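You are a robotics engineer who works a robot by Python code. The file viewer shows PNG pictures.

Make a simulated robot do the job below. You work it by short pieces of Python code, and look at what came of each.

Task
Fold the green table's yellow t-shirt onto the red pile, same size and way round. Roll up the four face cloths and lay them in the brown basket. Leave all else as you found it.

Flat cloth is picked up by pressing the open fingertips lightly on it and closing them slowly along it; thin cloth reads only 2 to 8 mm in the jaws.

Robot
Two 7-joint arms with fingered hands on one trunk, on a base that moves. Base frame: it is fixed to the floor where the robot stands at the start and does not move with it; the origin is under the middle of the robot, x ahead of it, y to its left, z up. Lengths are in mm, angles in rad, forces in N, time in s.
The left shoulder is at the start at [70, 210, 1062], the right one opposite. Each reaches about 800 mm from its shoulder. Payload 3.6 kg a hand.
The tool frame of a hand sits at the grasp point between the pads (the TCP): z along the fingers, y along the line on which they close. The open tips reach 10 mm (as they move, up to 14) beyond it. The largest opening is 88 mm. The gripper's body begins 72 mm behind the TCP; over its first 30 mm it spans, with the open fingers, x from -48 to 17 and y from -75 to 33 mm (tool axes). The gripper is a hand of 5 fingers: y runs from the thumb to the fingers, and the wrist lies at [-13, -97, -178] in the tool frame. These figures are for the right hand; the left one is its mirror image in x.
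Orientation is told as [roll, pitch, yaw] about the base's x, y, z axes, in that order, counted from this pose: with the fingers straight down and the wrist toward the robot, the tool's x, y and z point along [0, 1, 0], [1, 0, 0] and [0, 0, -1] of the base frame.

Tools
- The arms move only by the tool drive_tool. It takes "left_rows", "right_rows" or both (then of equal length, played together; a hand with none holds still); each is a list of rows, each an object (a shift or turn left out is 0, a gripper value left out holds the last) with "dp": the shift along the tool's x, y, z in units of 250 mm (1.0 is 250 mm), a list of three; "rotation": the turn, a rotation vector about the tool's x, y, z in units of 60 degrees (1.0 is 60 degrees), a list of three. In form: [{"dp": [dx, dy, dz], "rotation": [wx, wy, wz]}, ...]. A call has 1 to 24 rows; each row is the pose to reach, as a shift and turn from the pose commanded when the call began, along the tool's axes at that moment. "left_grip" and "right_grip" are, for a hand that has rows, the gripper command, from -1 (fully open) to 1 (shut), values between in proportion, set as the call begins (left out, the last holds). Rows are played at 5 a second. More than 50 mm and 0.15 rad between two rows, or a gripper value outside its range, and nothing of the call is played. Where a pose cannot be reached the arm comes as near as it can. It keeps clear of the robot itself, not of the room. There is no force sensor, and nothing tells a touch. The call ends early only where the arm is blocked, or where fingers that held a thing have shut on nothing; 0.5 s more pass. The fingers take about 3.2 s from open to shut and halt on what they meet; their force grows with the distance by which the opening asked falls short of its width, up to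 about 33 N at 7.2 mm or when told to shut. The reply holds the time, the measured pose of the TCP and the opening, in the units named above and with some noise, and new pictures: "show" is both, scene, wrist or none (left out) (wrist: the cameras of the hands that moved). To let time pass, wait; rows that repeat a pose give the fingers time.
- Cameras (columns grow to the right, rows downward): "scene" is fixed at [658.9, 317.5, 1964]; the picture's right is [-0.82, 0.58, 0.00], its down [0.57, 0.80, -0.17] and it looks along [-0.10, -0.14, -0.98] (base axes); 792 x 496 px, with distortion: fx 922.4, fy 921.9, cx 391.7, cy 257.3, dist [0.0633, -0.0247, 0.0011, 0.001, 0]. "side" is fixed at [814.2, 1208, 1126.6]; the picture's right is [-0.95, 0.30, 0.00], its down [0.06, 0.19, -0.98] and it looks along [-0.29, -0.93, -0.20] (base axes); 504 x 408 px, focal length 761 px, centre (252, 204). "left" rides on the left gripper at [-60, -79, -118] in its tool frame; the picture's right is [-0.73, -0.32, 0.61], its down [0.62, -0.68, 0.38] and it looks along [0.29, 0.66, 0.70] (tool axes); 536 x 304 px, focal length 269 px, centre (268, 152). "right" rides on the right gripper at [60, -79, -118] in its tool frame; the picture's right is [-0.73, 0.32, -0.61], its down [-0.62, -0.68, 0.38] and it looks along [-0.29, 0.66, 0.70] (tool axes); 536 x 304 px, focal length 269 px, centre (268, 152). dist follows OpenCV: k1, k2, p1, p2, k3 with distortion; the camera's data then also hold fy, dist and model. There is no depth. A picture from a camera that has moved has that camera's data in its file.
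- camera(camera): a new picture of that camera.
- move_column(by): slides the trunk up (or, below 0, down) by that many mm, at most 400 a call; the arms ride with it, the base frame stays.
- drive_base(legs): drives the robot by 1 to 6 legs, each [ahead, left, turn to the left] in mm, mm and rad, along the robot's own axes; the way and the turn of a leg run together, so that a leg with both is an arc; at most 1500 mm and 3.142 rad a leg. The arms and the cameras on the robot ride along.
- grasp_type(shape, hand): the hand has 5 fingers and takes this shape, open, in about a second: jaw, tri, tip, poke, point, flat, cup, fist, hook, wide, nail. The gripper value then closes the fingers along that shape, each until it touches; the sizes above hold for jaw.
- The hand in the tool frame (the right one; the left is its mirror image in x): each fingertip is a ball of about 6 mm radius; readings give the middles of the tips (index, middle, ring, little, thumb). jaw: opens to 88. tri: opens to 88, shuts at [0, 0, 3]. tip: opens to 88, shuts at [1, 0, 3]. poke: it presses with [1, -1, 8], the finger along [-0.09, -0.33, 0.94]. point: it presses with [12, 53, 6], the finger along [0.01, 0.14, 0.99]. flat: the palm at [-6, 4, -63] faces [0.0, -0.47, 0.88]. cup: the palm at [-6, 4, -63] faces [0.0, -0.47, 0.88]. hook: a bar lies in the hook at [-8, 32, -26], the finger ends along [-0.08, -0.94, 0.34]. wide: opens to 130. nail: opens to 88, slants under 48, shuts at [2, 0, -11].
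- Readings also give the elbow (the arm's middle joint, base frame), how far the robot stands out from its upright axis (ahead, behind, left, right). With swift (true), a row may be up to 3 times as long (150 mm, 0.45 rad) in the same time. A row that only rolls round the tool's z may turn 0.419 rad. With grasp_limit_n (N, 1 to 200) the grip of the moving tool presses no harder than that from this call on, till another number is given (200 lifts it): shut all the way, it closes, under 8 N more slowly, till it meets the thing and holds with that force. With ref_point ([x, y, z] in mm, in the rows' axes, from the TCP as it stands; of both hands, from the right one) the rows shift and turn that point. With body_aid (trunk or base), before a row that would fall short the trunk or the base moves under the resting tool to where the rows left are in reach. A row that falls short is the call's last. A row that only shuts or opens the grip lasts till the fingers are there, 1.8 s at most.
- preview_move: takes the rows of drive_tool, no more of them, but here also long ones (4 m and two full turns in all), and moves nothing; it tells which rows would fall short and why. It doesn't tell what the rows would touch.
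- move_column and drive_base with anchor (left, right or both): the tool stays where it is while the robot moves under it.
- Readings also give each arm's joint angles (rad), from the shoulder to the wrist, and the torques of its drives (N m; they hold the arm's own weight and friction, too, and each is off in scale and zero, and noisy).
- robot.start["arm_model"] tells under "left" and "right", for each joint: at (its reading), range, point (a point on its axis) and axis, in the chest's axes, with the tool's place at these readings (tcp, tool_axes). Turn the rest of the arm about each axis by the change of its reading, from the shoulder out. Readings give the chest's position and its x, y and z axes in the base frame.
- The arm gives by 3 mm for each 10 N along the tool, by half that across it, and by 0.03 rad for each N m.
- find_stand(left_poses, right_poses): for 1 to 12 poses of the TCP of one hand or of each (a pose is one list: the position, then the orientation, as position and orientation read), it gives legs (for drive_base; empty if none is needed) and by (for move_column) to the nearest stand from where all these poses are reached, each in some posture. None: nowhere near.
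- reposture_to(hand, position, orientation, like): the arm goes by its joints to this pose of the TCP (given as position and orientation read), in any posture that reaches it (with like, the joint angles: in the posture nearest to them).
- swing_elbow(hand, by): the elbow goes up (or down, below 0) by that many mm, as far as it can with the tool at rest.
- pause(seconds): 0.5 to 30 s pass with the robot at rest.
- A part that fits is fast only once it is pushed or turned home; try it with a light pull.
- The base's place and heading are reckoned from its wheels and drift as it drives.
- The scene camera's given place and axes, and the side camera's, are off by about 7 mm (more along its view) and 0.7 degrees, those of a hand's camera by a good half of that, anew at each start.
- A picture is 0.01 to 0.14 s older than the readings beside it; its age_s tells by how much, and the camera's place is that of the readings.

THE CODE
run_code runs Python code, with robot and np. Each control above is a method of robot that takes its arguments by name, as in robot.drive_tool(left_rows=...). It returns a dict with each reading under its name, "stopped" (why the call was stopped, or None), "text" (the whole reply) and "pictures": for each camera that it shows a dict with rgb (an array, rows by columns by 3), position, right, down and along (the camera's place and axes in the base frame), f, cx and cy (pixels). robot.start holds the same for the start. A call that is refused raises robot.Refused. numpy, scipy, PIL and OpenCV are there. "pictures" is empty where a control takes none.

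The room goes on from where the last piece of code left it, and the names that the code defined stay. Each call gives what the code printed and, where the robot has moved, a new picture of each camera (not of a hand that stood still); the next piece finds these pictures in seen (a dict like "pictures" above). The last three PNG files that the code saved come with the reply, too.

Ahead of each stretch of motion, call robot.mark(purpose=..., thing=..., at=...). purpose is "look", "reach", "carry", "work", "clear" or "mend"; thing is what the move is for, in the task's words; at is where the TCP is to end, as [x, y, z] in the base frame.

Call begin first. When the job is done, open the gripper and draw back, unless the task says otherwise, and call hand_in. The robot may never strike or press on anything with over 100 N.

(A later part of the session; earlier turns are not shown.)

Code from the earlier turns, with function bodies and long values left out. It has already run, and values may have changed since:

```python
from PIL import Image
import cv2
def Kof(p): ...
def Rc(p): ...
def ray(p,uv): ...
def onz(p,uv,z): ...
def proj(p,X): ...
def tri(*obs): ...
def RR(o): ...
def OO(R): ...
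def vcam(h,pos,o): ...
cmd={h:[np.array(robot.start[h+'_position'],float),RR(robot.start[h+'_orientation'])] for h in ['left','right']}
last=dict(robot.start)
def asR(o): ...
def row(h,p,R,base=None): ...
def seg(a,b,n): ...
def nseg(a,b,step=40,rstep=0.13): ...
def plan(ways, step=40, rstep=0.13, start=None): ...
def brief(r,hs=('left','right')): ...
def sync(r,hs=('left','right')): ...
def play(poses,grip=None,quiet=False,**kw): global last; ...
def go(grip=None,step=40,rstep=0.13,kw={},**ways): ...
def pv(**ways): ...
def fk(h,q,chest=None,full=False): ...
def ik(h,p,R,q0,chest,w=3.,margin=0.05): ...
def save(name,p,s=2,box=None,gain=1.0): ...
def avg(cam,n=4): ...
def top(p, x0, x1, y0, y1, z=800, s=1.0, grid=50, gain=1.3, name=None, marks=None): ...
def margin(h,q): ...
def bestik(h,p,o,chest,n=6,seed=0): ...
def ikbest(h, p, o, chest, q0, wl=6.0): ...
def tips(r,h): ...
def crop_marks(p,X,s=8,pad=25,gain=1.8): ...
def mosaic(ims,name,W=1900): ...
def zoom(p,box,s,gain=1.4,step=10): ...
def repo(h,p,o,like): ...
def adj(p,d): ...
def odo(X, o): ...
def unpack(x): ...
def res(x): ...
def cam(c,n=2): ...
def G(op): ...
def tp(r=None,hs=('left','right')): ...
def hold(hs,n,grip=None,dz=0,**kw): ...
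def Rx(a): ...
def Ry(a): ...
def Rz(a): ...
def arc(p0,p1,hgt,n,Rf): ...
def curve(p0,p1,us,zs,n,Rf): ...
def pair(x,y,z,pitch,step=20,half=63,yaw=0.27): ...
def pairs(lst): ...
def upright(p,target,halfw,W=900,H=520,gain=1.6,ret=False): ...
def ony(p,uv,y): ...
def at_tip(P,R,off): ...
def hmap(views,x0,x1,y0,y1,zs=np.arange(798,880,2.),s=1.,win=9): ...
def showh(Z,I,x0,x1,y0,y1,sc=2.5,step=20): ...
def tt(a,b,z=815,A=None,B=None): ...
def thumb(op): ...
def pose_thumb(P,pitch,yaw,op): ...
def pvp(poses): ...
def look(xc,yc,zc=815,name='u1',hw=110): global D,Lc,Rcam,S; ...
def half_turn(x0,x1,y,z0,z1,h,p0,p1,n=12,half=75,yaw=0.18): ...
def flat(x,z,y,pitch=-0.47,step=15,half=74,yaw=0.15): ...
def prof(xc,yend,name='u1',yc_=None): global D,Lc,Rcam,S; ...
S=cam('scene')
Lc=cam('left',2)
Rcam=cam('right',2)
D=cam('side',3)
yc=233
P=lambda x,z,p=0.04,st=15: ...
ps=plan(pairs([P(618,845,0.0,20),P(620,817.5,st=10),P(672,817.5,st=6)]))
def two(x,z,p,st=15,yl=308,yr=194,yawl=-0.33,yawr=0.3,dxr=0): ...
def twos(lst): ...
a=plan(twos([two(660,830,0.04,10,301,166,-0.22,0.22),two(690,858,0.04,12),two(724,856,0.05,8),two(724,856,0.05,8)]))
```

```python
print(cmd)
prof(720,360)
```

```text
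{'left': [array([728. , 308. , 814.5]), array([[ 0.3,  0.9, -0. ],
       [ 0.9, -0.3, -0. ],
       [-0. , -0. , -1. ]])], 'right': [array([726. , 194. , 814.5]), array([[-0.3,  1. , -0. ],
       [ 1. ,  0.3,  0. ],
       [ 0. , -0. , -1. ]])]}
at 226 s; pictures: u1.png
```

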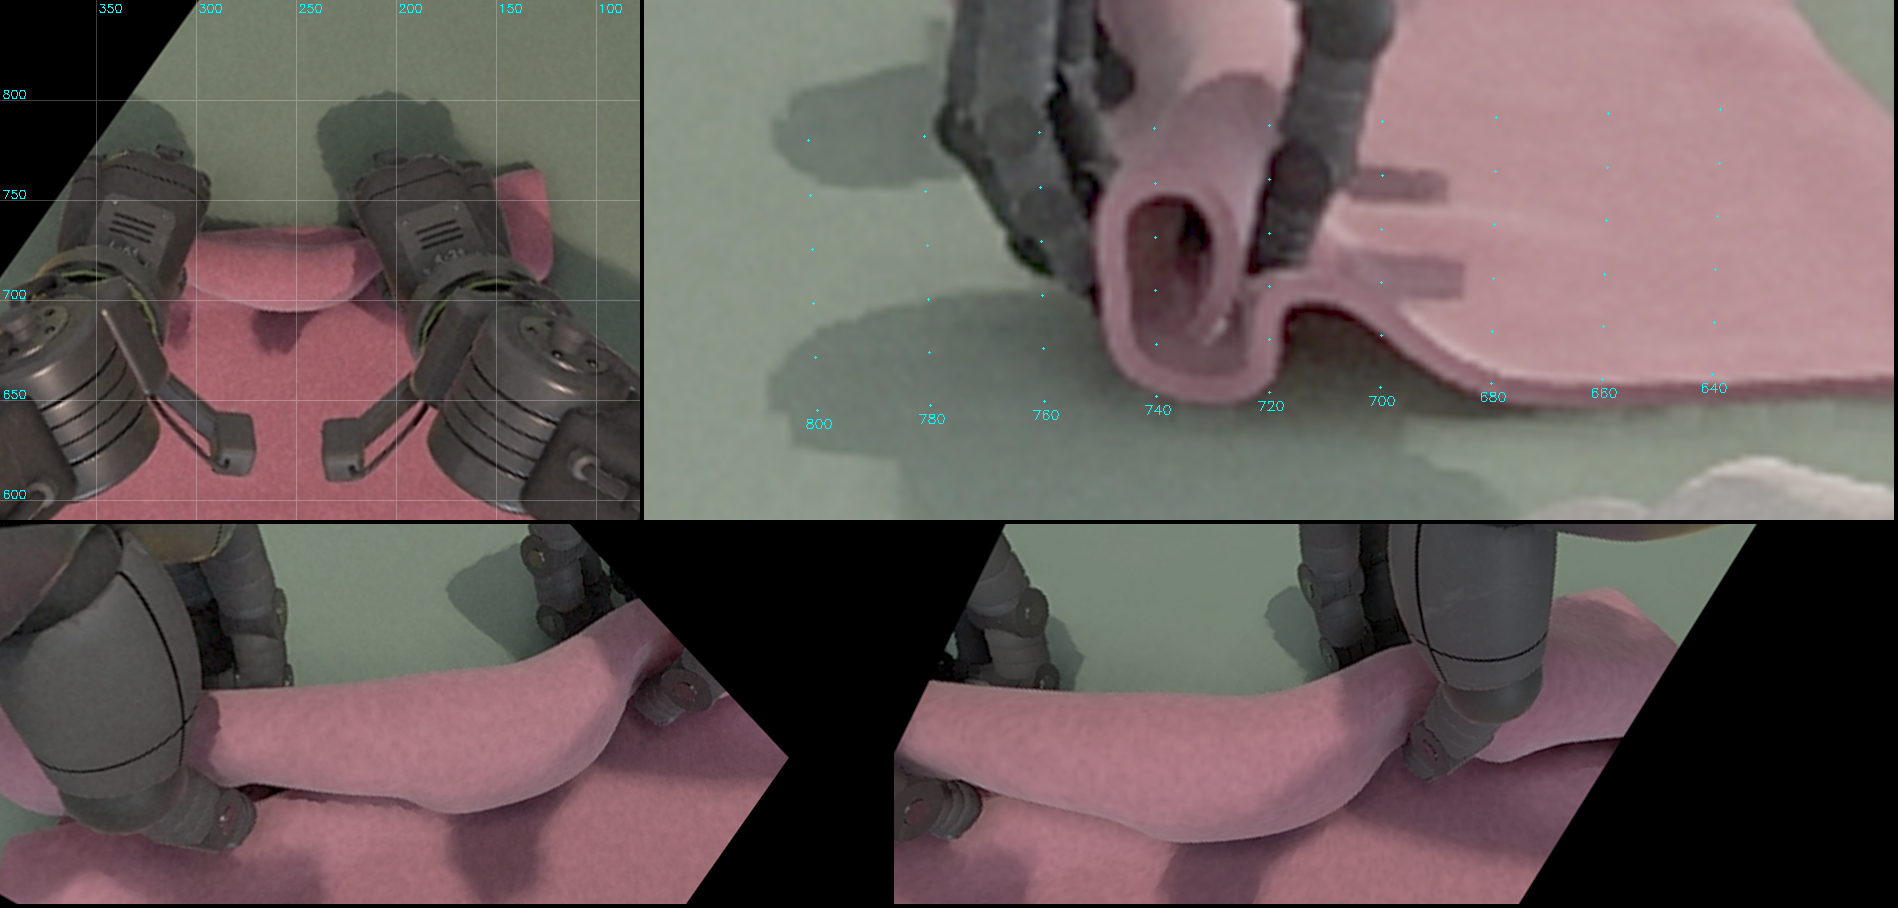

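```python
tp()
print(last['left_opening'] if 'left_opening' in last else [k for k in last])
for h in ['left','right']: print(h,tips(last,h).round(1))
ps=plan(twos([two(729,819,-0.25,12,dxr=-2),two(728,823,-0.5,12,dxr=-2),two(724,826,-0.72,12,dxr=-2)]),rstep=0.1)
print(len(ps['left']),pvp(ps))
for h in ps:
    P,R=ps[h][-1]
    T=P+np.array(last[h+'_fingertips'])@R.T
    print(h,T.round(1), 'wrist',(P+R@np.array([13 if h=='left' else -13,-97,-178])).round(), 'cam',(P+R@np.array([-60 if h=='left' else 60,-79,-118])).round())
```

```text
left tool tips [[-5.9, 13.7, 3.4], [9.8, 13.5, 2.9], [22.8, 9.5, 0.4], [35.5, 10.2, -10.0], [-1.2, -14.4, 2.6]] 
      z bottoms [805.  805.2 807.6 817.7 807.2] tq [15.16, 0.37, 3.93, -1.86, -0.26, 0.12, -0.09]
   right tool tips [[5.4, 11.0, 2.8], [-8.6, 12.6, 3.8], [-23.3, 8.2, 1.0], [-36.1, 8.9, -10.2], [1.1, -15.7, 2.2]] 
      z bottoms [806.2 805.  807.8 818.8 807.9] tq [13.79, 0.21, 4.63, -1.04, -0.3, 0.12, 0.04]
16.8
left [[739.2 299.4 811. ]
 [744.2 314.3 811.2]
 [744.8 327.9 813.6]
 [750.1 339.8 823.7]
 [714.3 313.1 813.2]]
right [[734.6 204.7 812.2]
 [740.2 191.9 811. ]
 [740.5 176.5 813.8]
 [745.5 164.5 824.8]
 [710.4 192.7 813.9]]
10 True
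left [[734.5 298.  830.7]
 [737.9 312.9 834.3]
 [736.6 326.5 836.5]
 [733.3 338.3 847.5]
 [715.2 311.5 814.8]] wrist [541. 352. 902.] cam [575. 277. 853.]
right [[730.5 202.4 829.8]
 [735.5 189.5 832.8]
 [733.7 174.2 835. ]
 [729.7 162.1 846.3]
 [711.9 190.4 814.2]] wrist [538. 153. 901.] cam [574. 228. 853.]
at 226 s; pictures: scene, side
```

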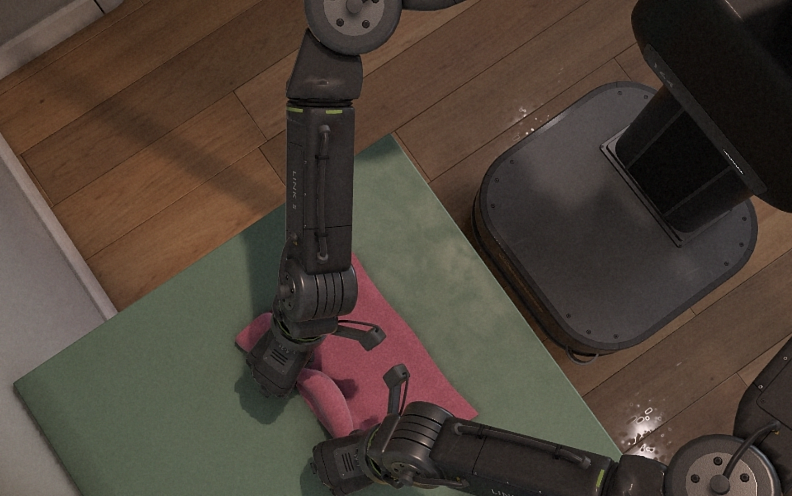

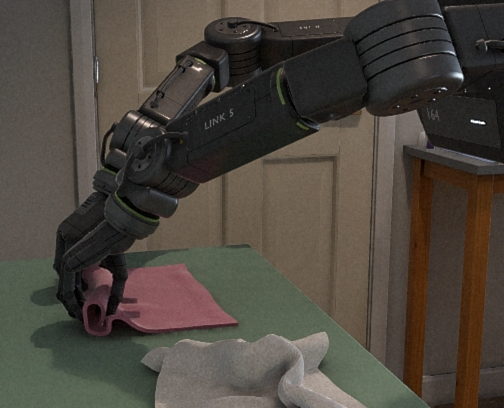

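```python
robot.mark(purpose='work',thing='pink face cloth',at=[724,250,826])
r=play(ps)
tp(); prof(720,360)
```

```text
left [724.2, 309.8, 826.2] [0.274, -0.675, -0.424] open 1.6 elbow [425.0, 586.0, 1040.0] q [1.265, 0.501, -1.904, 1.602, -0.346, -0.986, 1.754]
  right [721.3, 196.4, 826.5] [-0.258, -0.684, 0.393] open 16.4 elbow [425.0, -78.0, 1041.0] q [1.271, 0.489, -1.92, 1.609, -0.34, -1.018, 1.778]
  t 228.6 stopped None chest [91.1, 253.2, 1133.9]
   left tool tips [[-5.1, 7.7, 3.3], [10.6, 7.2, 3.6], [23.1, 1.0, 0.0], [36.1, 2.2, -10.2], [0.2, -9.7, 2.5]] 
      z bottoms [821.5 824.2 825.7 836.9 812.3] tq [13.51, 1.32, 5.11, 0.42, -0.66, -0.23, 0.02]
   right tool tips [[5.2, 11.3, 2.7], [-8.6, 12.6, 3.8], [-23.2, 7.3, -0.3], [-36.1, 8.9, -10.2], [0.5, -16.4, 1.8]] 
      z bottoms [824.6 827.3 829.9 840.9 808.7] tq [12.18, -0.1, 5.72, 0.7, -0.63, -0.34, -0.01]
at 229 s; pictures: scene, right, left, side, u1.png
```

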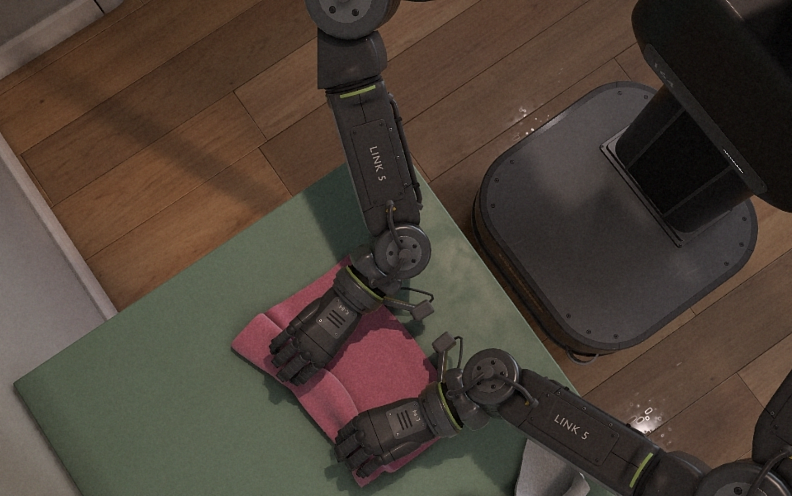

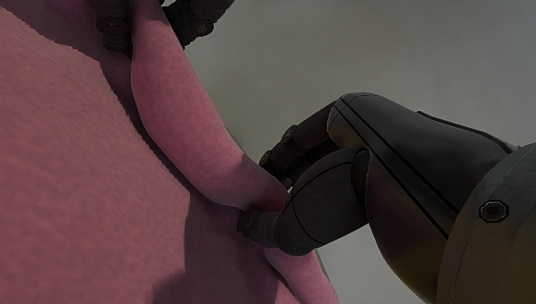

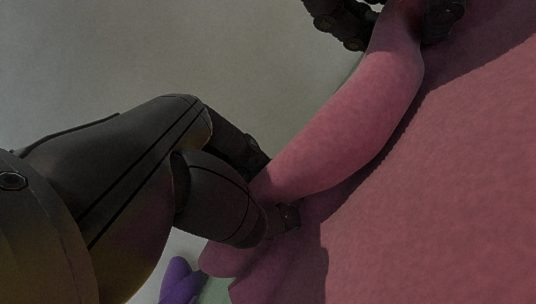

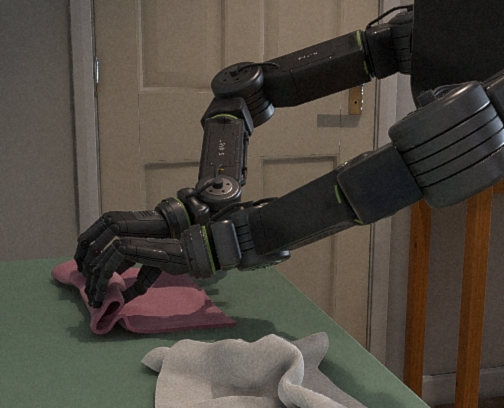

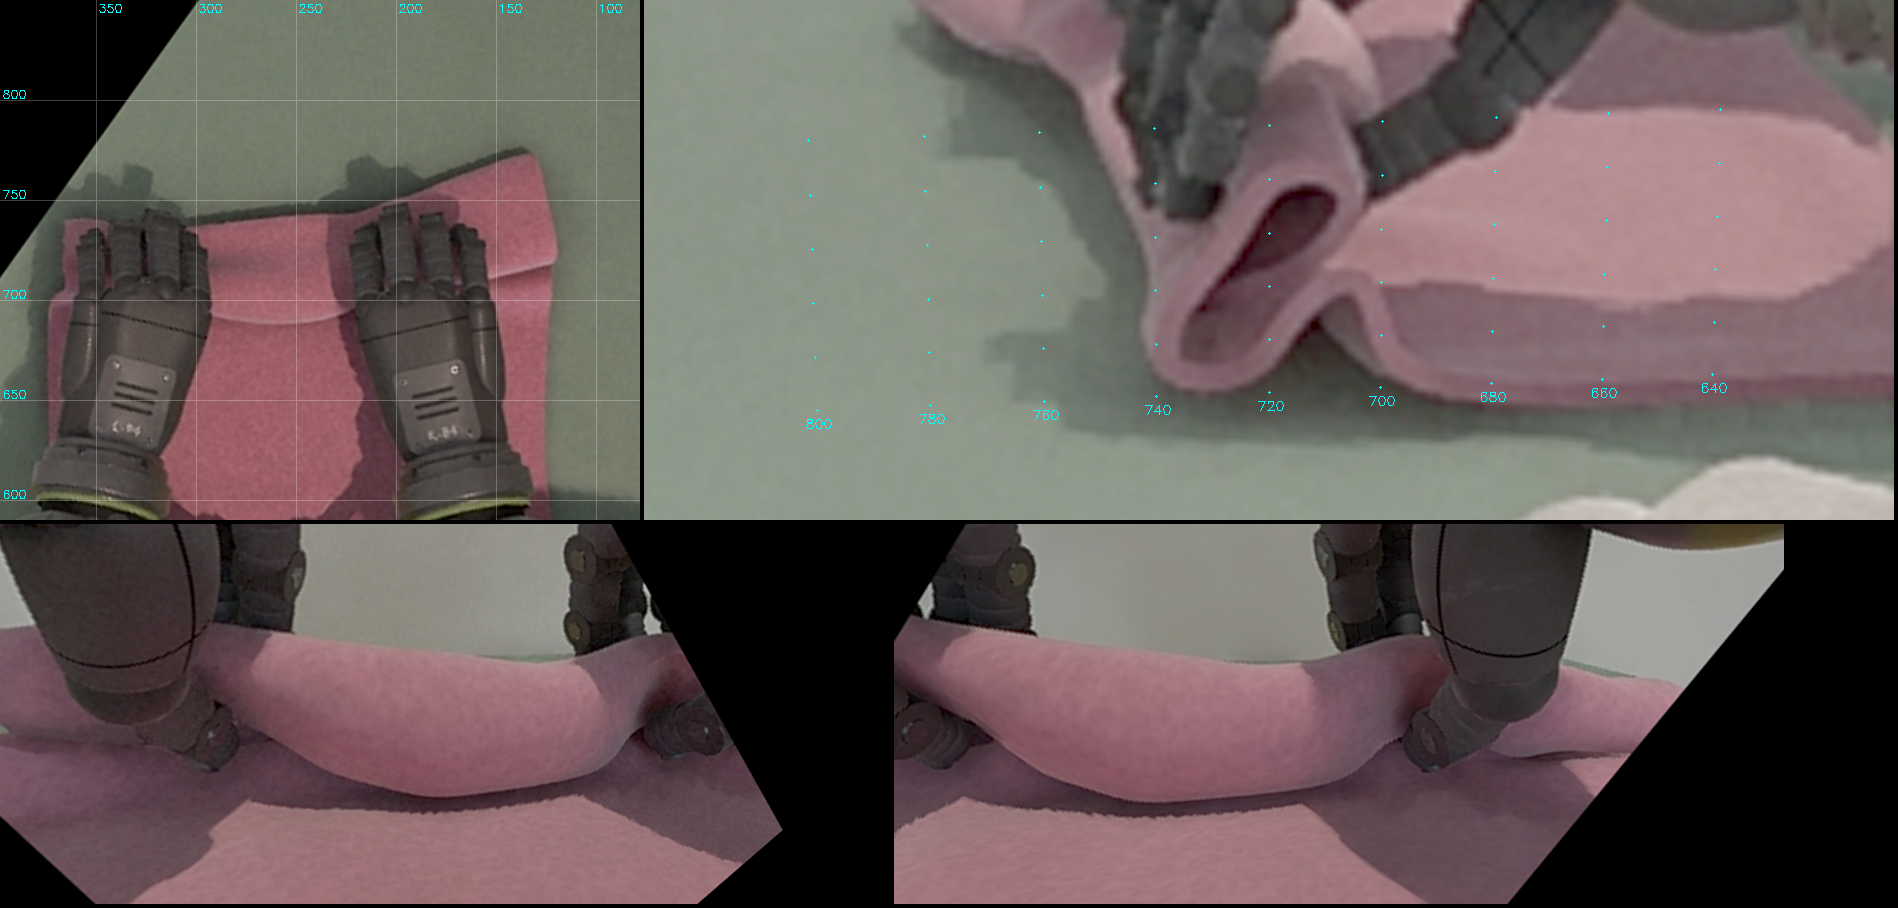

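```python
robot.mark(purpose='clear',thing='pink face cloth',at=[725,240,875])
ps=plan(twos([two(721,834,-0.72,2.5,dxr=-2),two(712,837,-0.72,5,dxr=-2),two(692,839,-0.66,10,dxr=-2),two(690,862,-0.35,20,yl=306,yr=184),two(725,872,0.15,20,yl=305,yr=172,yawl=-0.25,yawr=0.3)]),rstep=0.13)
print(len(ps['left']),pvp(ps))
r=play(ps,{'left':G(44),'right':G(44)},grasp_limit_n=200)
tp(); prof(720,360)
```

```text
16 True
  left [725.7, 307.1, 872.1] [-0.042, 0.148, -0.251] open 43.7 elbow [456.0, 541.0, 1138.0] q [1.606, 0.349, -1.881, 1.243, 1.37, -0.89, 0.794]
  right [725.2, 174.5, 872.5] [0.04, 0.145, 0.302] open 42.5 elbow [450.0, -52.0, 1148.0] q [1.644, 0.398, -1.944, 1.269, 1.445, -0.826, 0.698]
  t 232.5 stopped None chest [92.0, 253.1, 1136.5]
   left tool tips [[-5.6, 27.8, 2.9], [10.4, 27.5, 4.2], [23.4, 28.1, 0.2], [35.9, 30.0, -10.1], [0.2, -28.5, 2.5]] 
      z bottoms [859.4 857.5 860.8 870.2 867.8] tq [17.01, 0.64, 4.9, -1.01, -0.25, 0.29, -0.01]
   right tool tips [[4.3, 27.3, 2.5], [-8.8, 28.6, 3.6], [-23.9, 27.6, 0.0], [-35.2, 30.4, -10.4], [0.3, -28.2, 2.2]] 
      z bottoms [860.3 858.5 861.6 871.  868.4] tq [15.45, 0.19, 5.11, -0.75, -0.25, 0.29, 0.03]
at 232 s; pictures: scene, right, left, side, u1.png
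```

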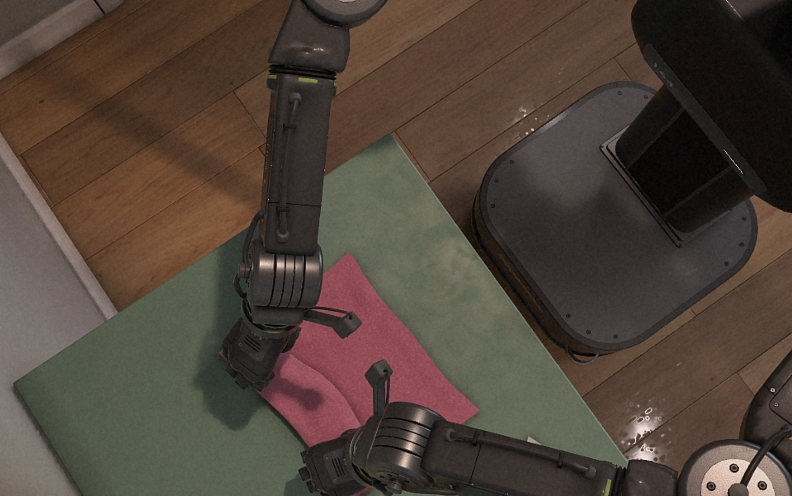

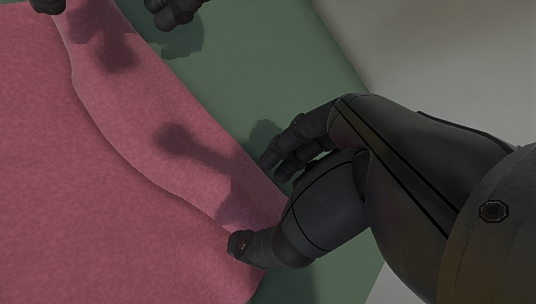

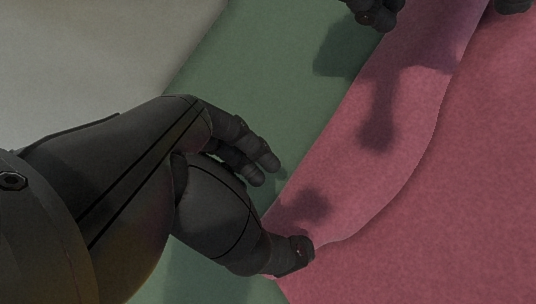

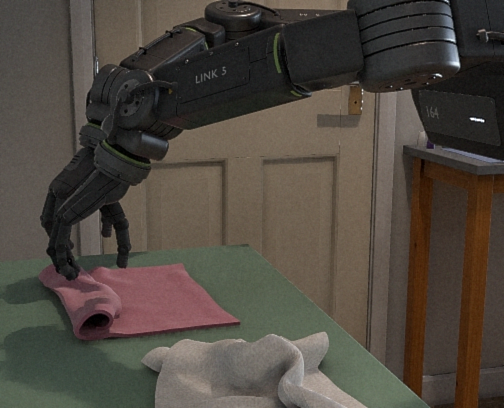

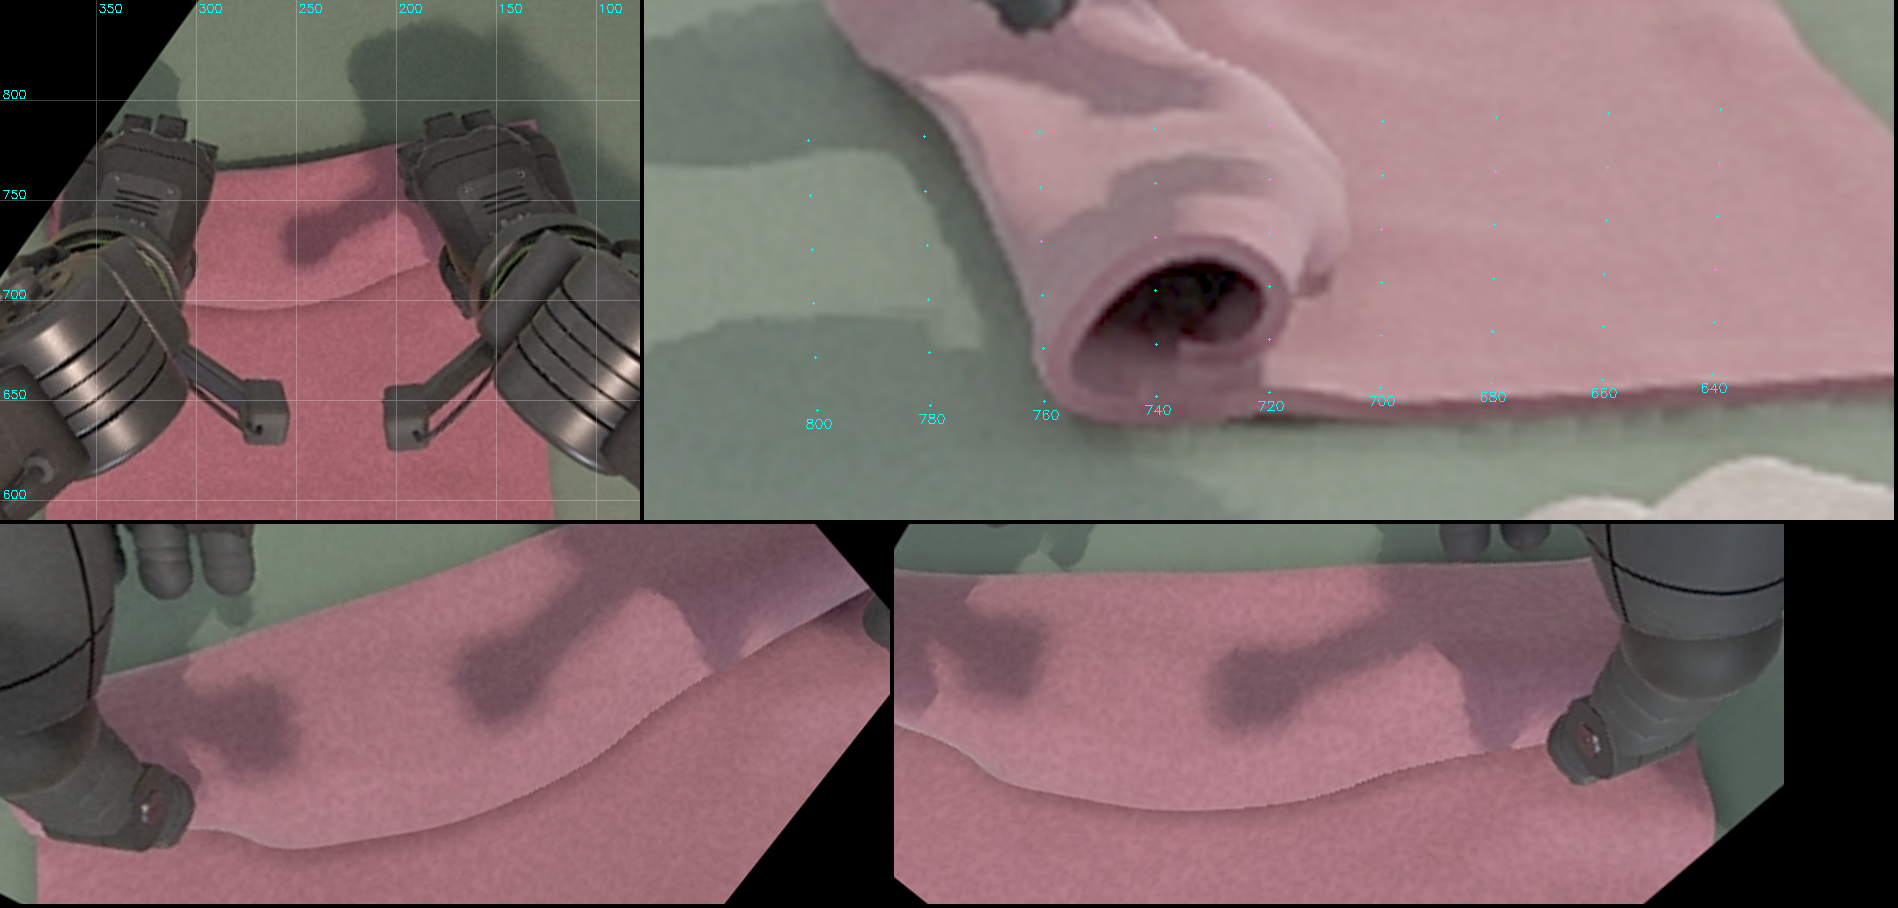

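```python
S=cam('scene',3);Lc=cam('left',2);Rcam=cam('right',2)
mosaic([top(S,480,830,60,420,805,2.2),top(Lc,480,830,60,420,805,1.5),top(Rcam,480,830,60,420,805,1.5)],'u1')
import shutil; print(shutil.which('gcc'),shutil.which('cc'))
```

```text
None None
at 232 s; pictures: u1.png
```

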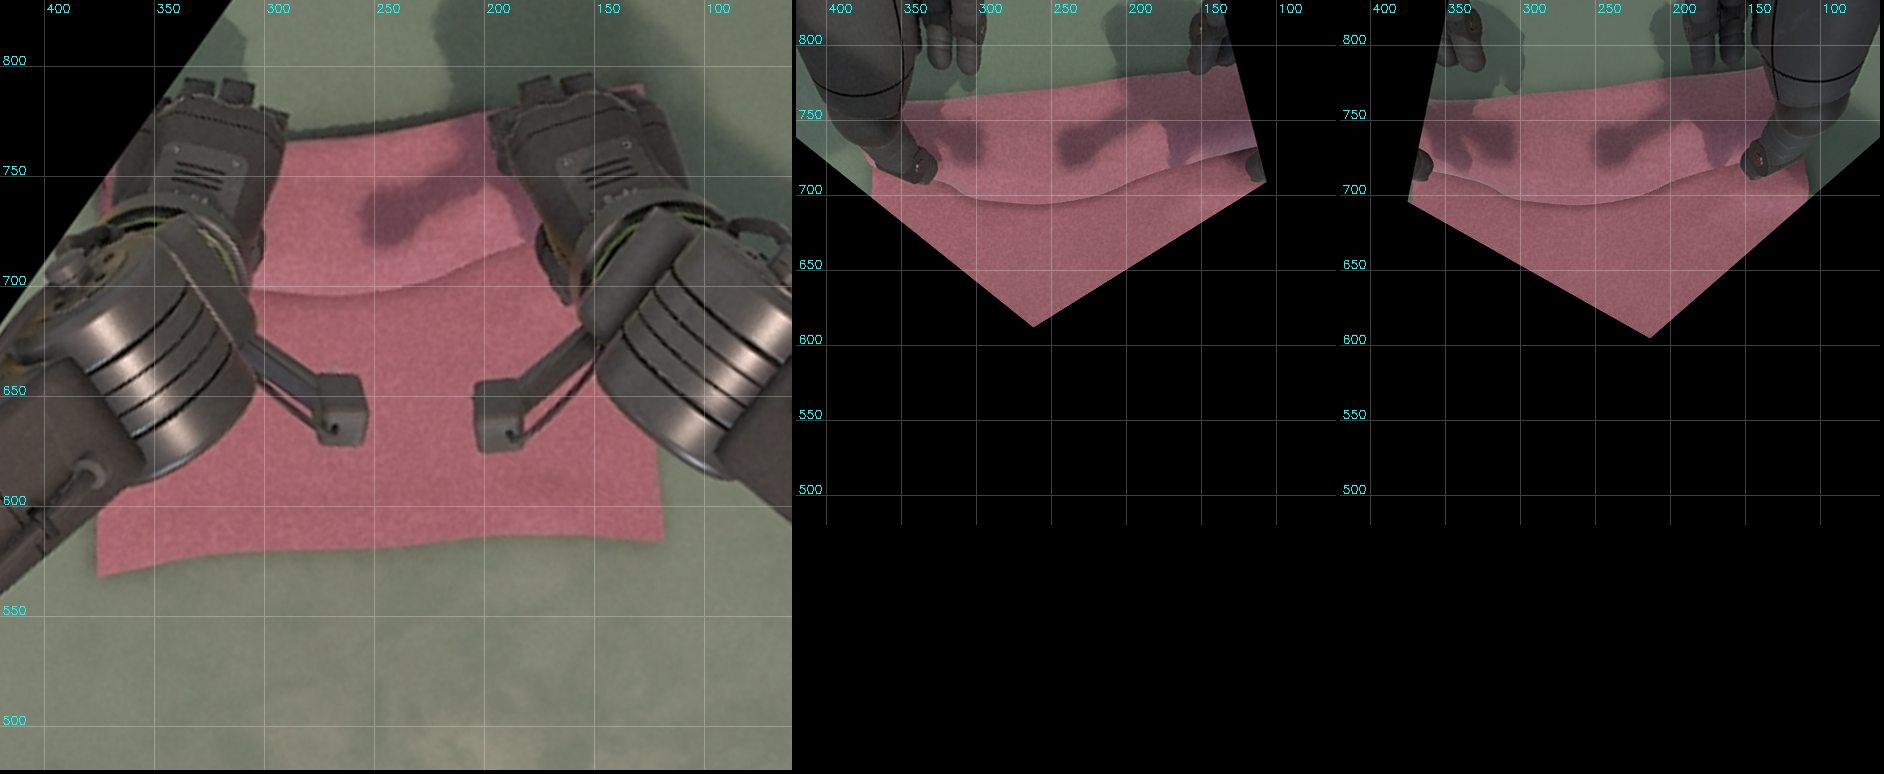

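```python
yc=240
def P2(x,z,p,st=20,half=70,yaw=0.2,dxl=0,dxr=0,y=None):
    y=yc if y is None else y
    return ((x+dxl,y+half,z),Ry(p)@RR((0,0,-yaw)),st),((x+dxr,y-half,z),Ry(p)@RR((0,0,yaw)),st)
def reach_ok(lst):
    return pvp(plan(twos(lst),rstep=0.13))
print('pinch',reach_ok([P2(640,850,0,45),P2(621,812,0,20)]))
for xt in (505,530):
    print('lift',xt,reach_ok([P2(621,812,0,45),P2(590,930,-0.25,45),P2(xt,1045,-0.3,45),P2(xt+55,1030,-0.3,45),P2(xt+195,866,-0.3,45),P2(xt+165,822,-0.75,45)]))
for x,p in ((700,0.3),(722,0.3),(700,0.45),(660,0.45),(660,0.6)):
    print('rear',x,p,reach_ok([P2(x,850,p,45),P2(x,816,p,45)]))
print('end',reach_ok([P2(620,850,0,45),P2(560,826,-0.75,45),P2(520,835,-0.75,45)]))
```

```text
pinch True
['right hand would fall short: row 10 (row 10: joint 4 at its end (1 is at the shoulder); short by 13.0 mm and 0.0 rad; another posture of the arm reaches the last pose; with body_aid the robot looks for a place from which the rows are in reach)']
lift 505 False
lift 530 True
rear 700 0.3 True
rear 722 0.3 True
rear 700 0.45 True
rear 660 0.45 True
rear 660 0.6 True
end True
at 232 s; pictures: scene, side
```

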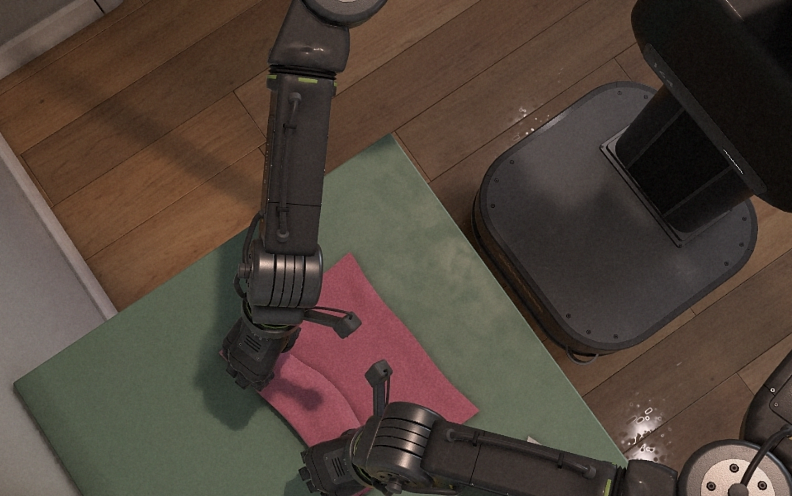

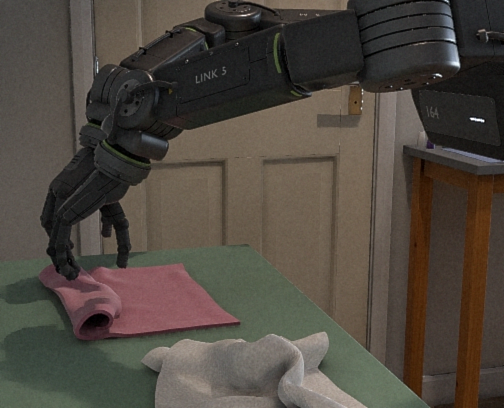

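```python
robot.mark(purpose='mend',thing='pink face cloth',at=[621,240,812])
kw=dict(dxl=-3.5,dxr=3.5)
r=play(plan(twos([P2(650,860,0.05,40,**kw),P2(622,828,0,22,**kw),P2(621,811.5,0,8,**kw)])),{'left':G(28),'right':G(28)})
tp()
r=hold(['left','right'],4,{'left':1,'right':1})
tp(); prof(621,370)
```

```text
left [618.0, 311.6, 813.4] [-0.002, -0.002, -0.197] open 26.9 elbow [438.0, 591.0, 1123.0] q [1.583, 0.515, -2.044, 1.84, 0.712, -0.967, 1.541]
  right [623.9, 171.9, 813.1] [-0.002, 0.0, 0.199] open 26.1 elbow [431.0, -98.0, 1130.0] q [1.614, 0.557, -2.086, 1.838, 0.721, -0.911, 1.517]
  t 234.4 stopped None chest [90.4, 253.2, 1132.2]
   left tool tips [[-4.7, 20.2, 3.2], [9.0, 19.2, 3.1], [22.9, 19.7, 0.9], [36.2, 22.0, -10.1], [-0.1, -20.0, 3.3]] 
      z bottoms [804.2 804.3 806.5 817.5 804.1] tq [11.58, -0.36, 3.82, -0.29, 0.03, 0.2, -0.04]
   right tool tips [[4.2, 20.0, 3.2], [-8.4, 19.7, 3.3], [-23.2, 21.0, -0.3], [-36.5, 21.9, -10.3], [-0.6, -20.2, 3.4]] 
      z bottoms [803.9 803.8 807.4 817.5 803.7] tq [10.63, -0.4, 4.4, 0.33, 0.0, 0.11, -0.03]
  left [617.4, 311.3, 814.3] [-0.002, -0.002, -0.199] open 0.0 elbow [438.0, 591.0, 1123.0] q [1.585, 0.515, -2.044, 1.84, 0.714, -0.965, 1.539]
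  right [623.4, 172.6, 814.4] [0.0, -0.002, 0.199] open 0.0 elbow [431.0, -98.0, 1130.0] q [1.616, 0.557, -2.084, 1.838, 0.724, -0.909, 1.515]
  t 236.9 stopped None chest [89.3, 253.3, 1132.1]
   left tool tips [[-4.5, 5.8, 3.6], [8.4, 4.7, 5.1], [22.2, -0.7, 0.6], [36.1, 0.8, -9.6], [-0.3, -5.0, 3.5]] 
      z bottoms [804.7 803.2 807.7 817.8 804.8] tq [11.37, 1.06, 3.07, -0.72, -0.05, -0.17, -0.07]
   right tool tips [[6.1, 6.2, 4.3], [-6.7, 6.9, 5.2], [-24.2, -1.7, -0.5], [-36.2, -0.4, -9.9], [0.3, -6.4, 4.1]] 
      z bottoms [804.1 803.2 808.9 818.3 804.3] tq [10.25, 0.39, 3.37, -0.58, -0.07, -0.25, -0.09]
at 237 s; pictures: scene, right, left, side, u1.png
```

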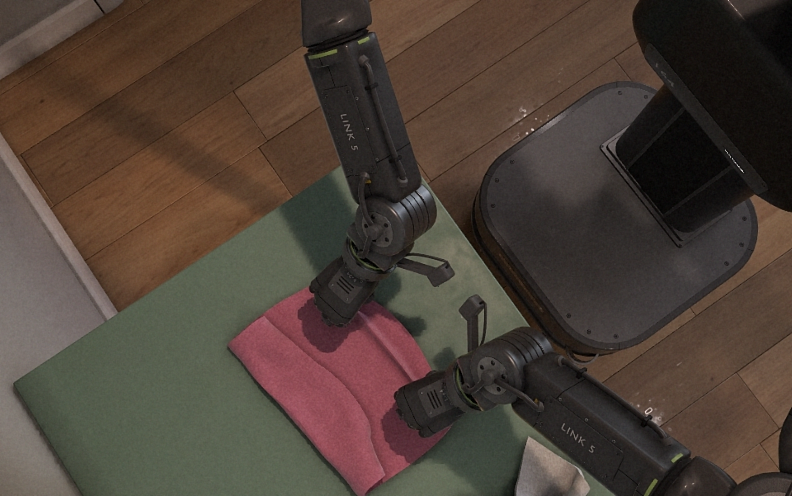

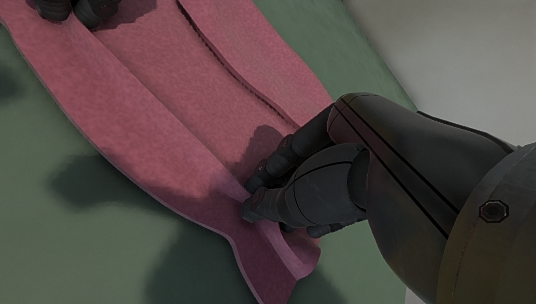

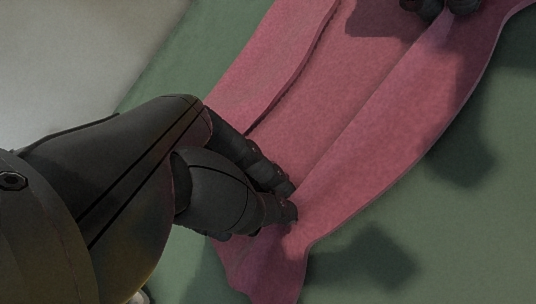

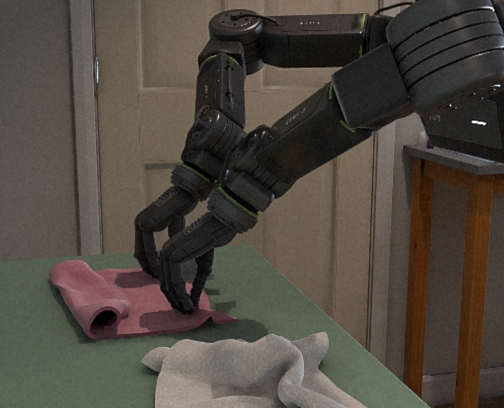

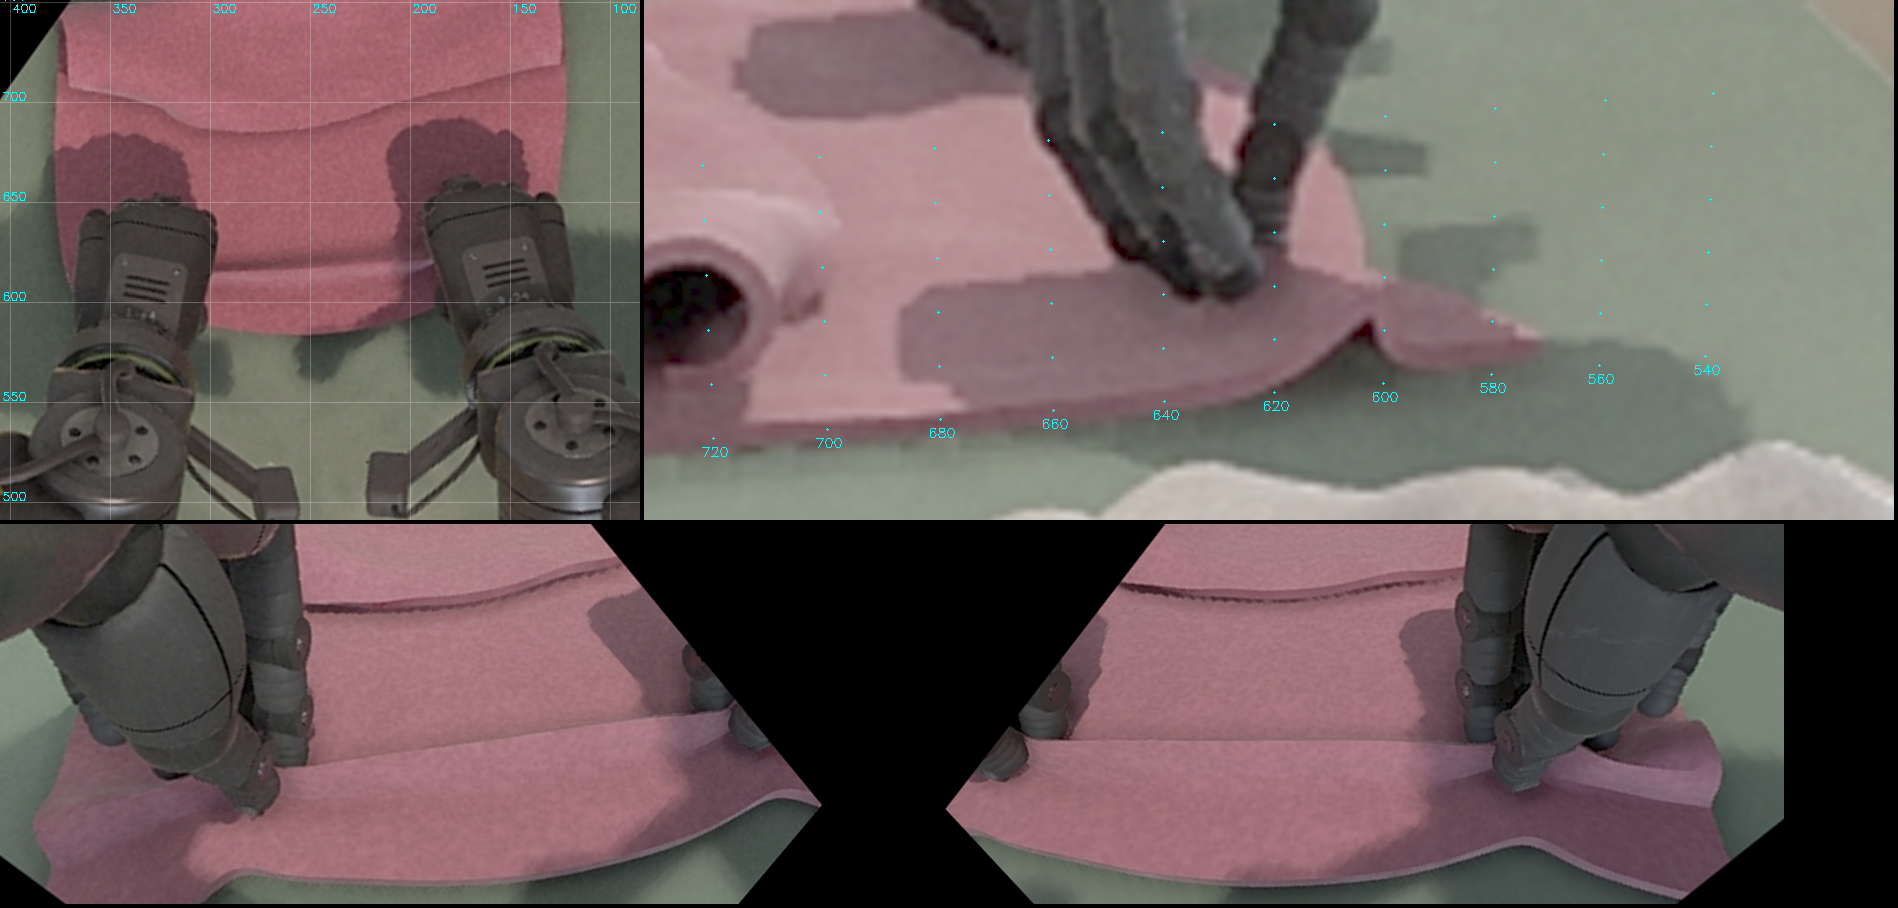

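```python
robot.mark(purpose='work',thing='pink face cloth',at=[532,240,1048])
r=play(plan(twos([P2(620,850,-0.08,25,dxl=-2,dxr=2),P2(600,950,-0.25,45,half=71),P2(532,1048,-0.3,45,half=71)])))
S=cam('scene');D=cam('side',3);Lc=cam('left',2);Rcam=cam('right',2)
im,vD=upright(D,(560,370,930),170,900,900,ret=True,gain=1.9)
for x in range(440,720,40):
    for z in range(800,1080,20):
        u,v=proj(vD,(x,370,z))[0];cv2.circle(im,(int(u),int(v)),1,(0,255,255),-1)
    u,v=proj(vD,(x,370,800))[0];cv2.putText(im,str(x),(int(u)-12,int(v)+18),0,0.45,(0,255,255),1)
mosaic([im,np.vstack([upright(Lc,(532,260,1020),120,890,440),upright(Rcam,(532,220,1020),120,890,440)])],'u1')
```

```text
left [531.7, 313.2, 1047.7] [0.058, -0.297, -0.211] open 0.0 elbow [368.0, 617.0, 1300.0] q [2.29, 0.607, -2.04, 2.424, 0.942, -1.225, 1.787]
  right [530.4, 171.8, 1048.1] [-0.061, -0.295, 0.206] open 0.0 elbow [357.0, -134.0, 1288.0] q [2.276, 0.695, -2.035, 2.454, 0.93, -1.232, 1.724]
  t 239.1 stopped None chest [89.4, 253.2, 1134.2]
at 242 s; pictures: scene, right, left, side, u1.png
```

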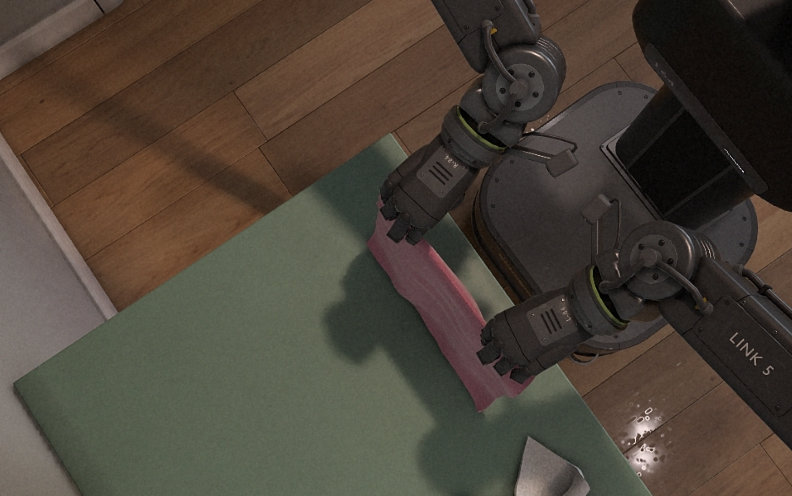

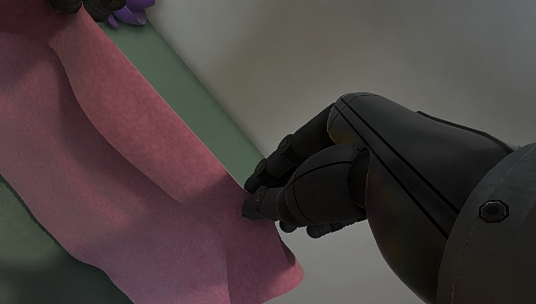

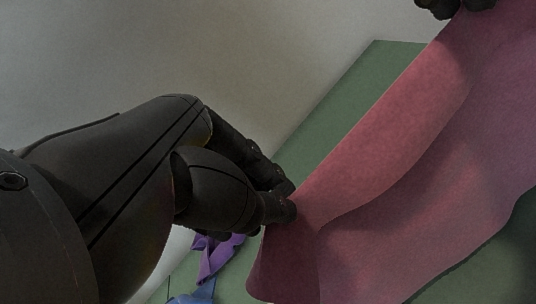

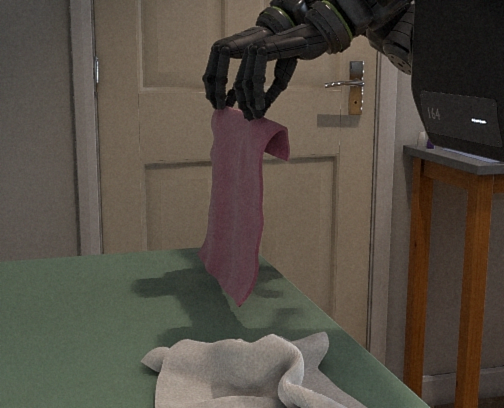

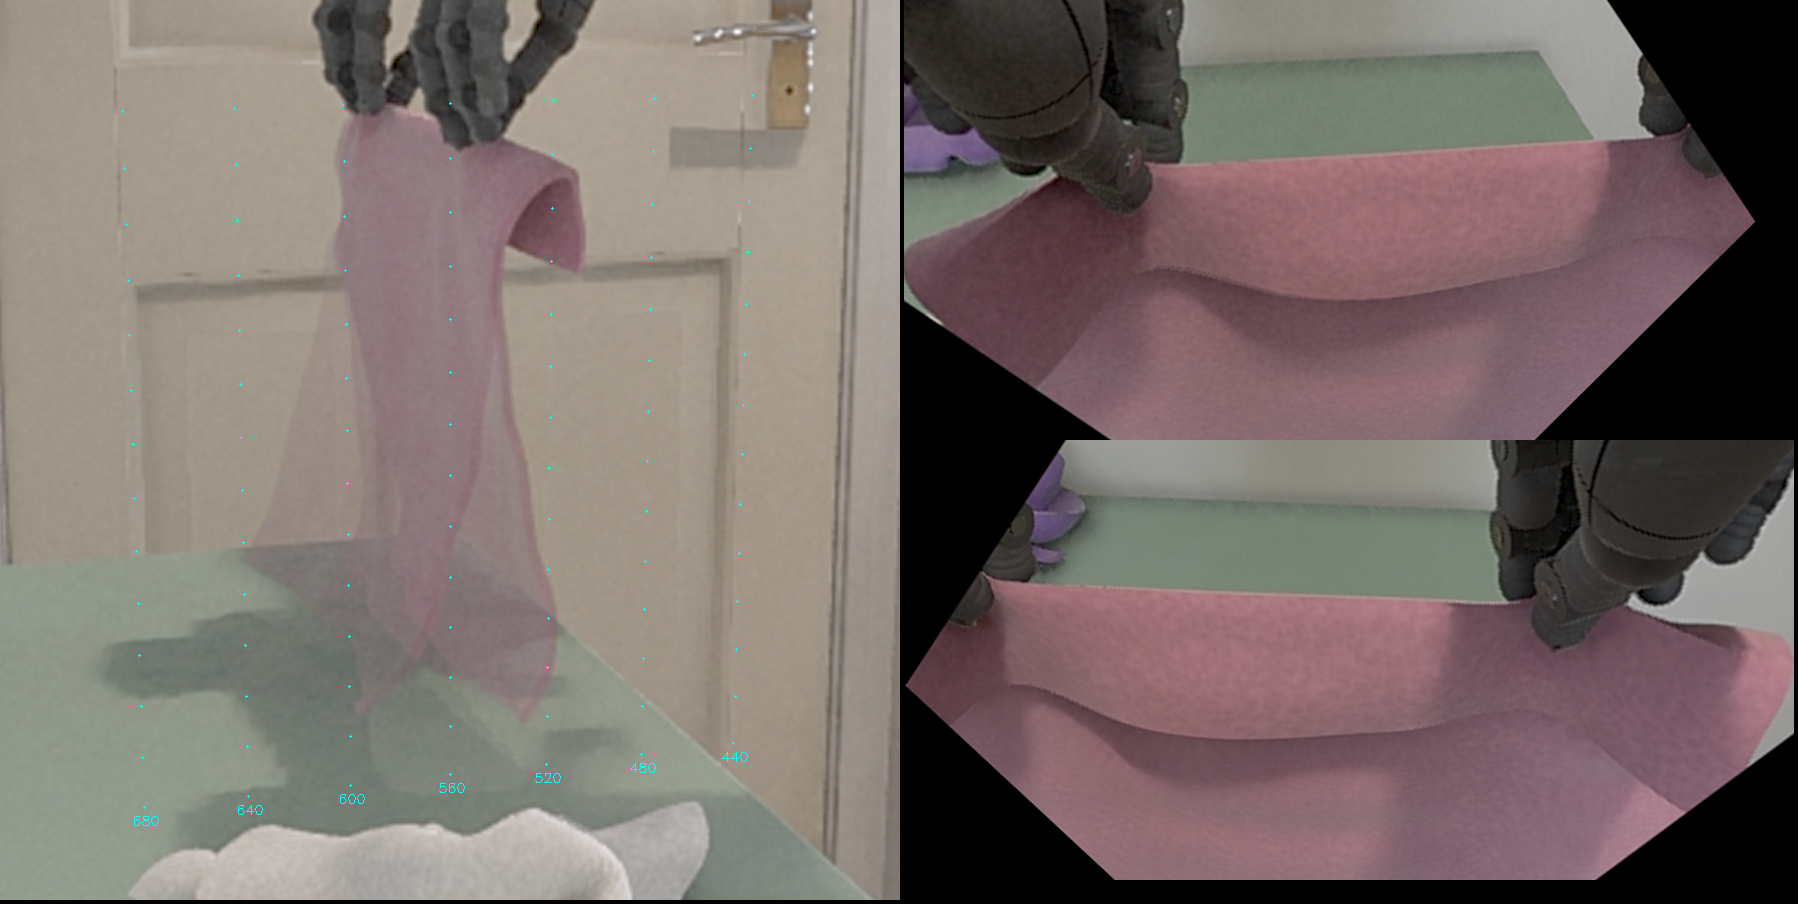

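```python
robot.mark(purpose='work',thing='pink face cloth',at=[772,240,821])
r=play(plan(twos([P2(538,1027,-0.3,22,half=71),P2(580,1010,-0.28,22,half=71),P2(715,868,-0.08,28,half=71),P2(755,834,0.08,20,half=71),P2(772,821,0.15,12,half=71)])))
prof(730,370,yc_=240)
Image.fromarray(top(S,480,830,60,420,805,2.)).save('u2.png')
```

```text
left [773.3, 312.2, 821.3] [-0.033, 0.147, -0.206] open 0.0 elbow [464.0, 483.0, 1107.0] q [1.525, 0.152, -2.018, 0.813, 1.609, -0.754, 0.572]
  right [772.2, 171.8, 821.9] [0.028, 0.145, 0.204] open 0.0 elbow [462.0, 6.0, 1110.0] q [1.534, 0.204, -2.016, 0.86, 1.595, -0.747, 0.565]
  t 246.4 stopped None chest [91.7, 253.1, 1133.5]
at 246 s; pictures: scene, right, left, side, u1.png, u2.png
```

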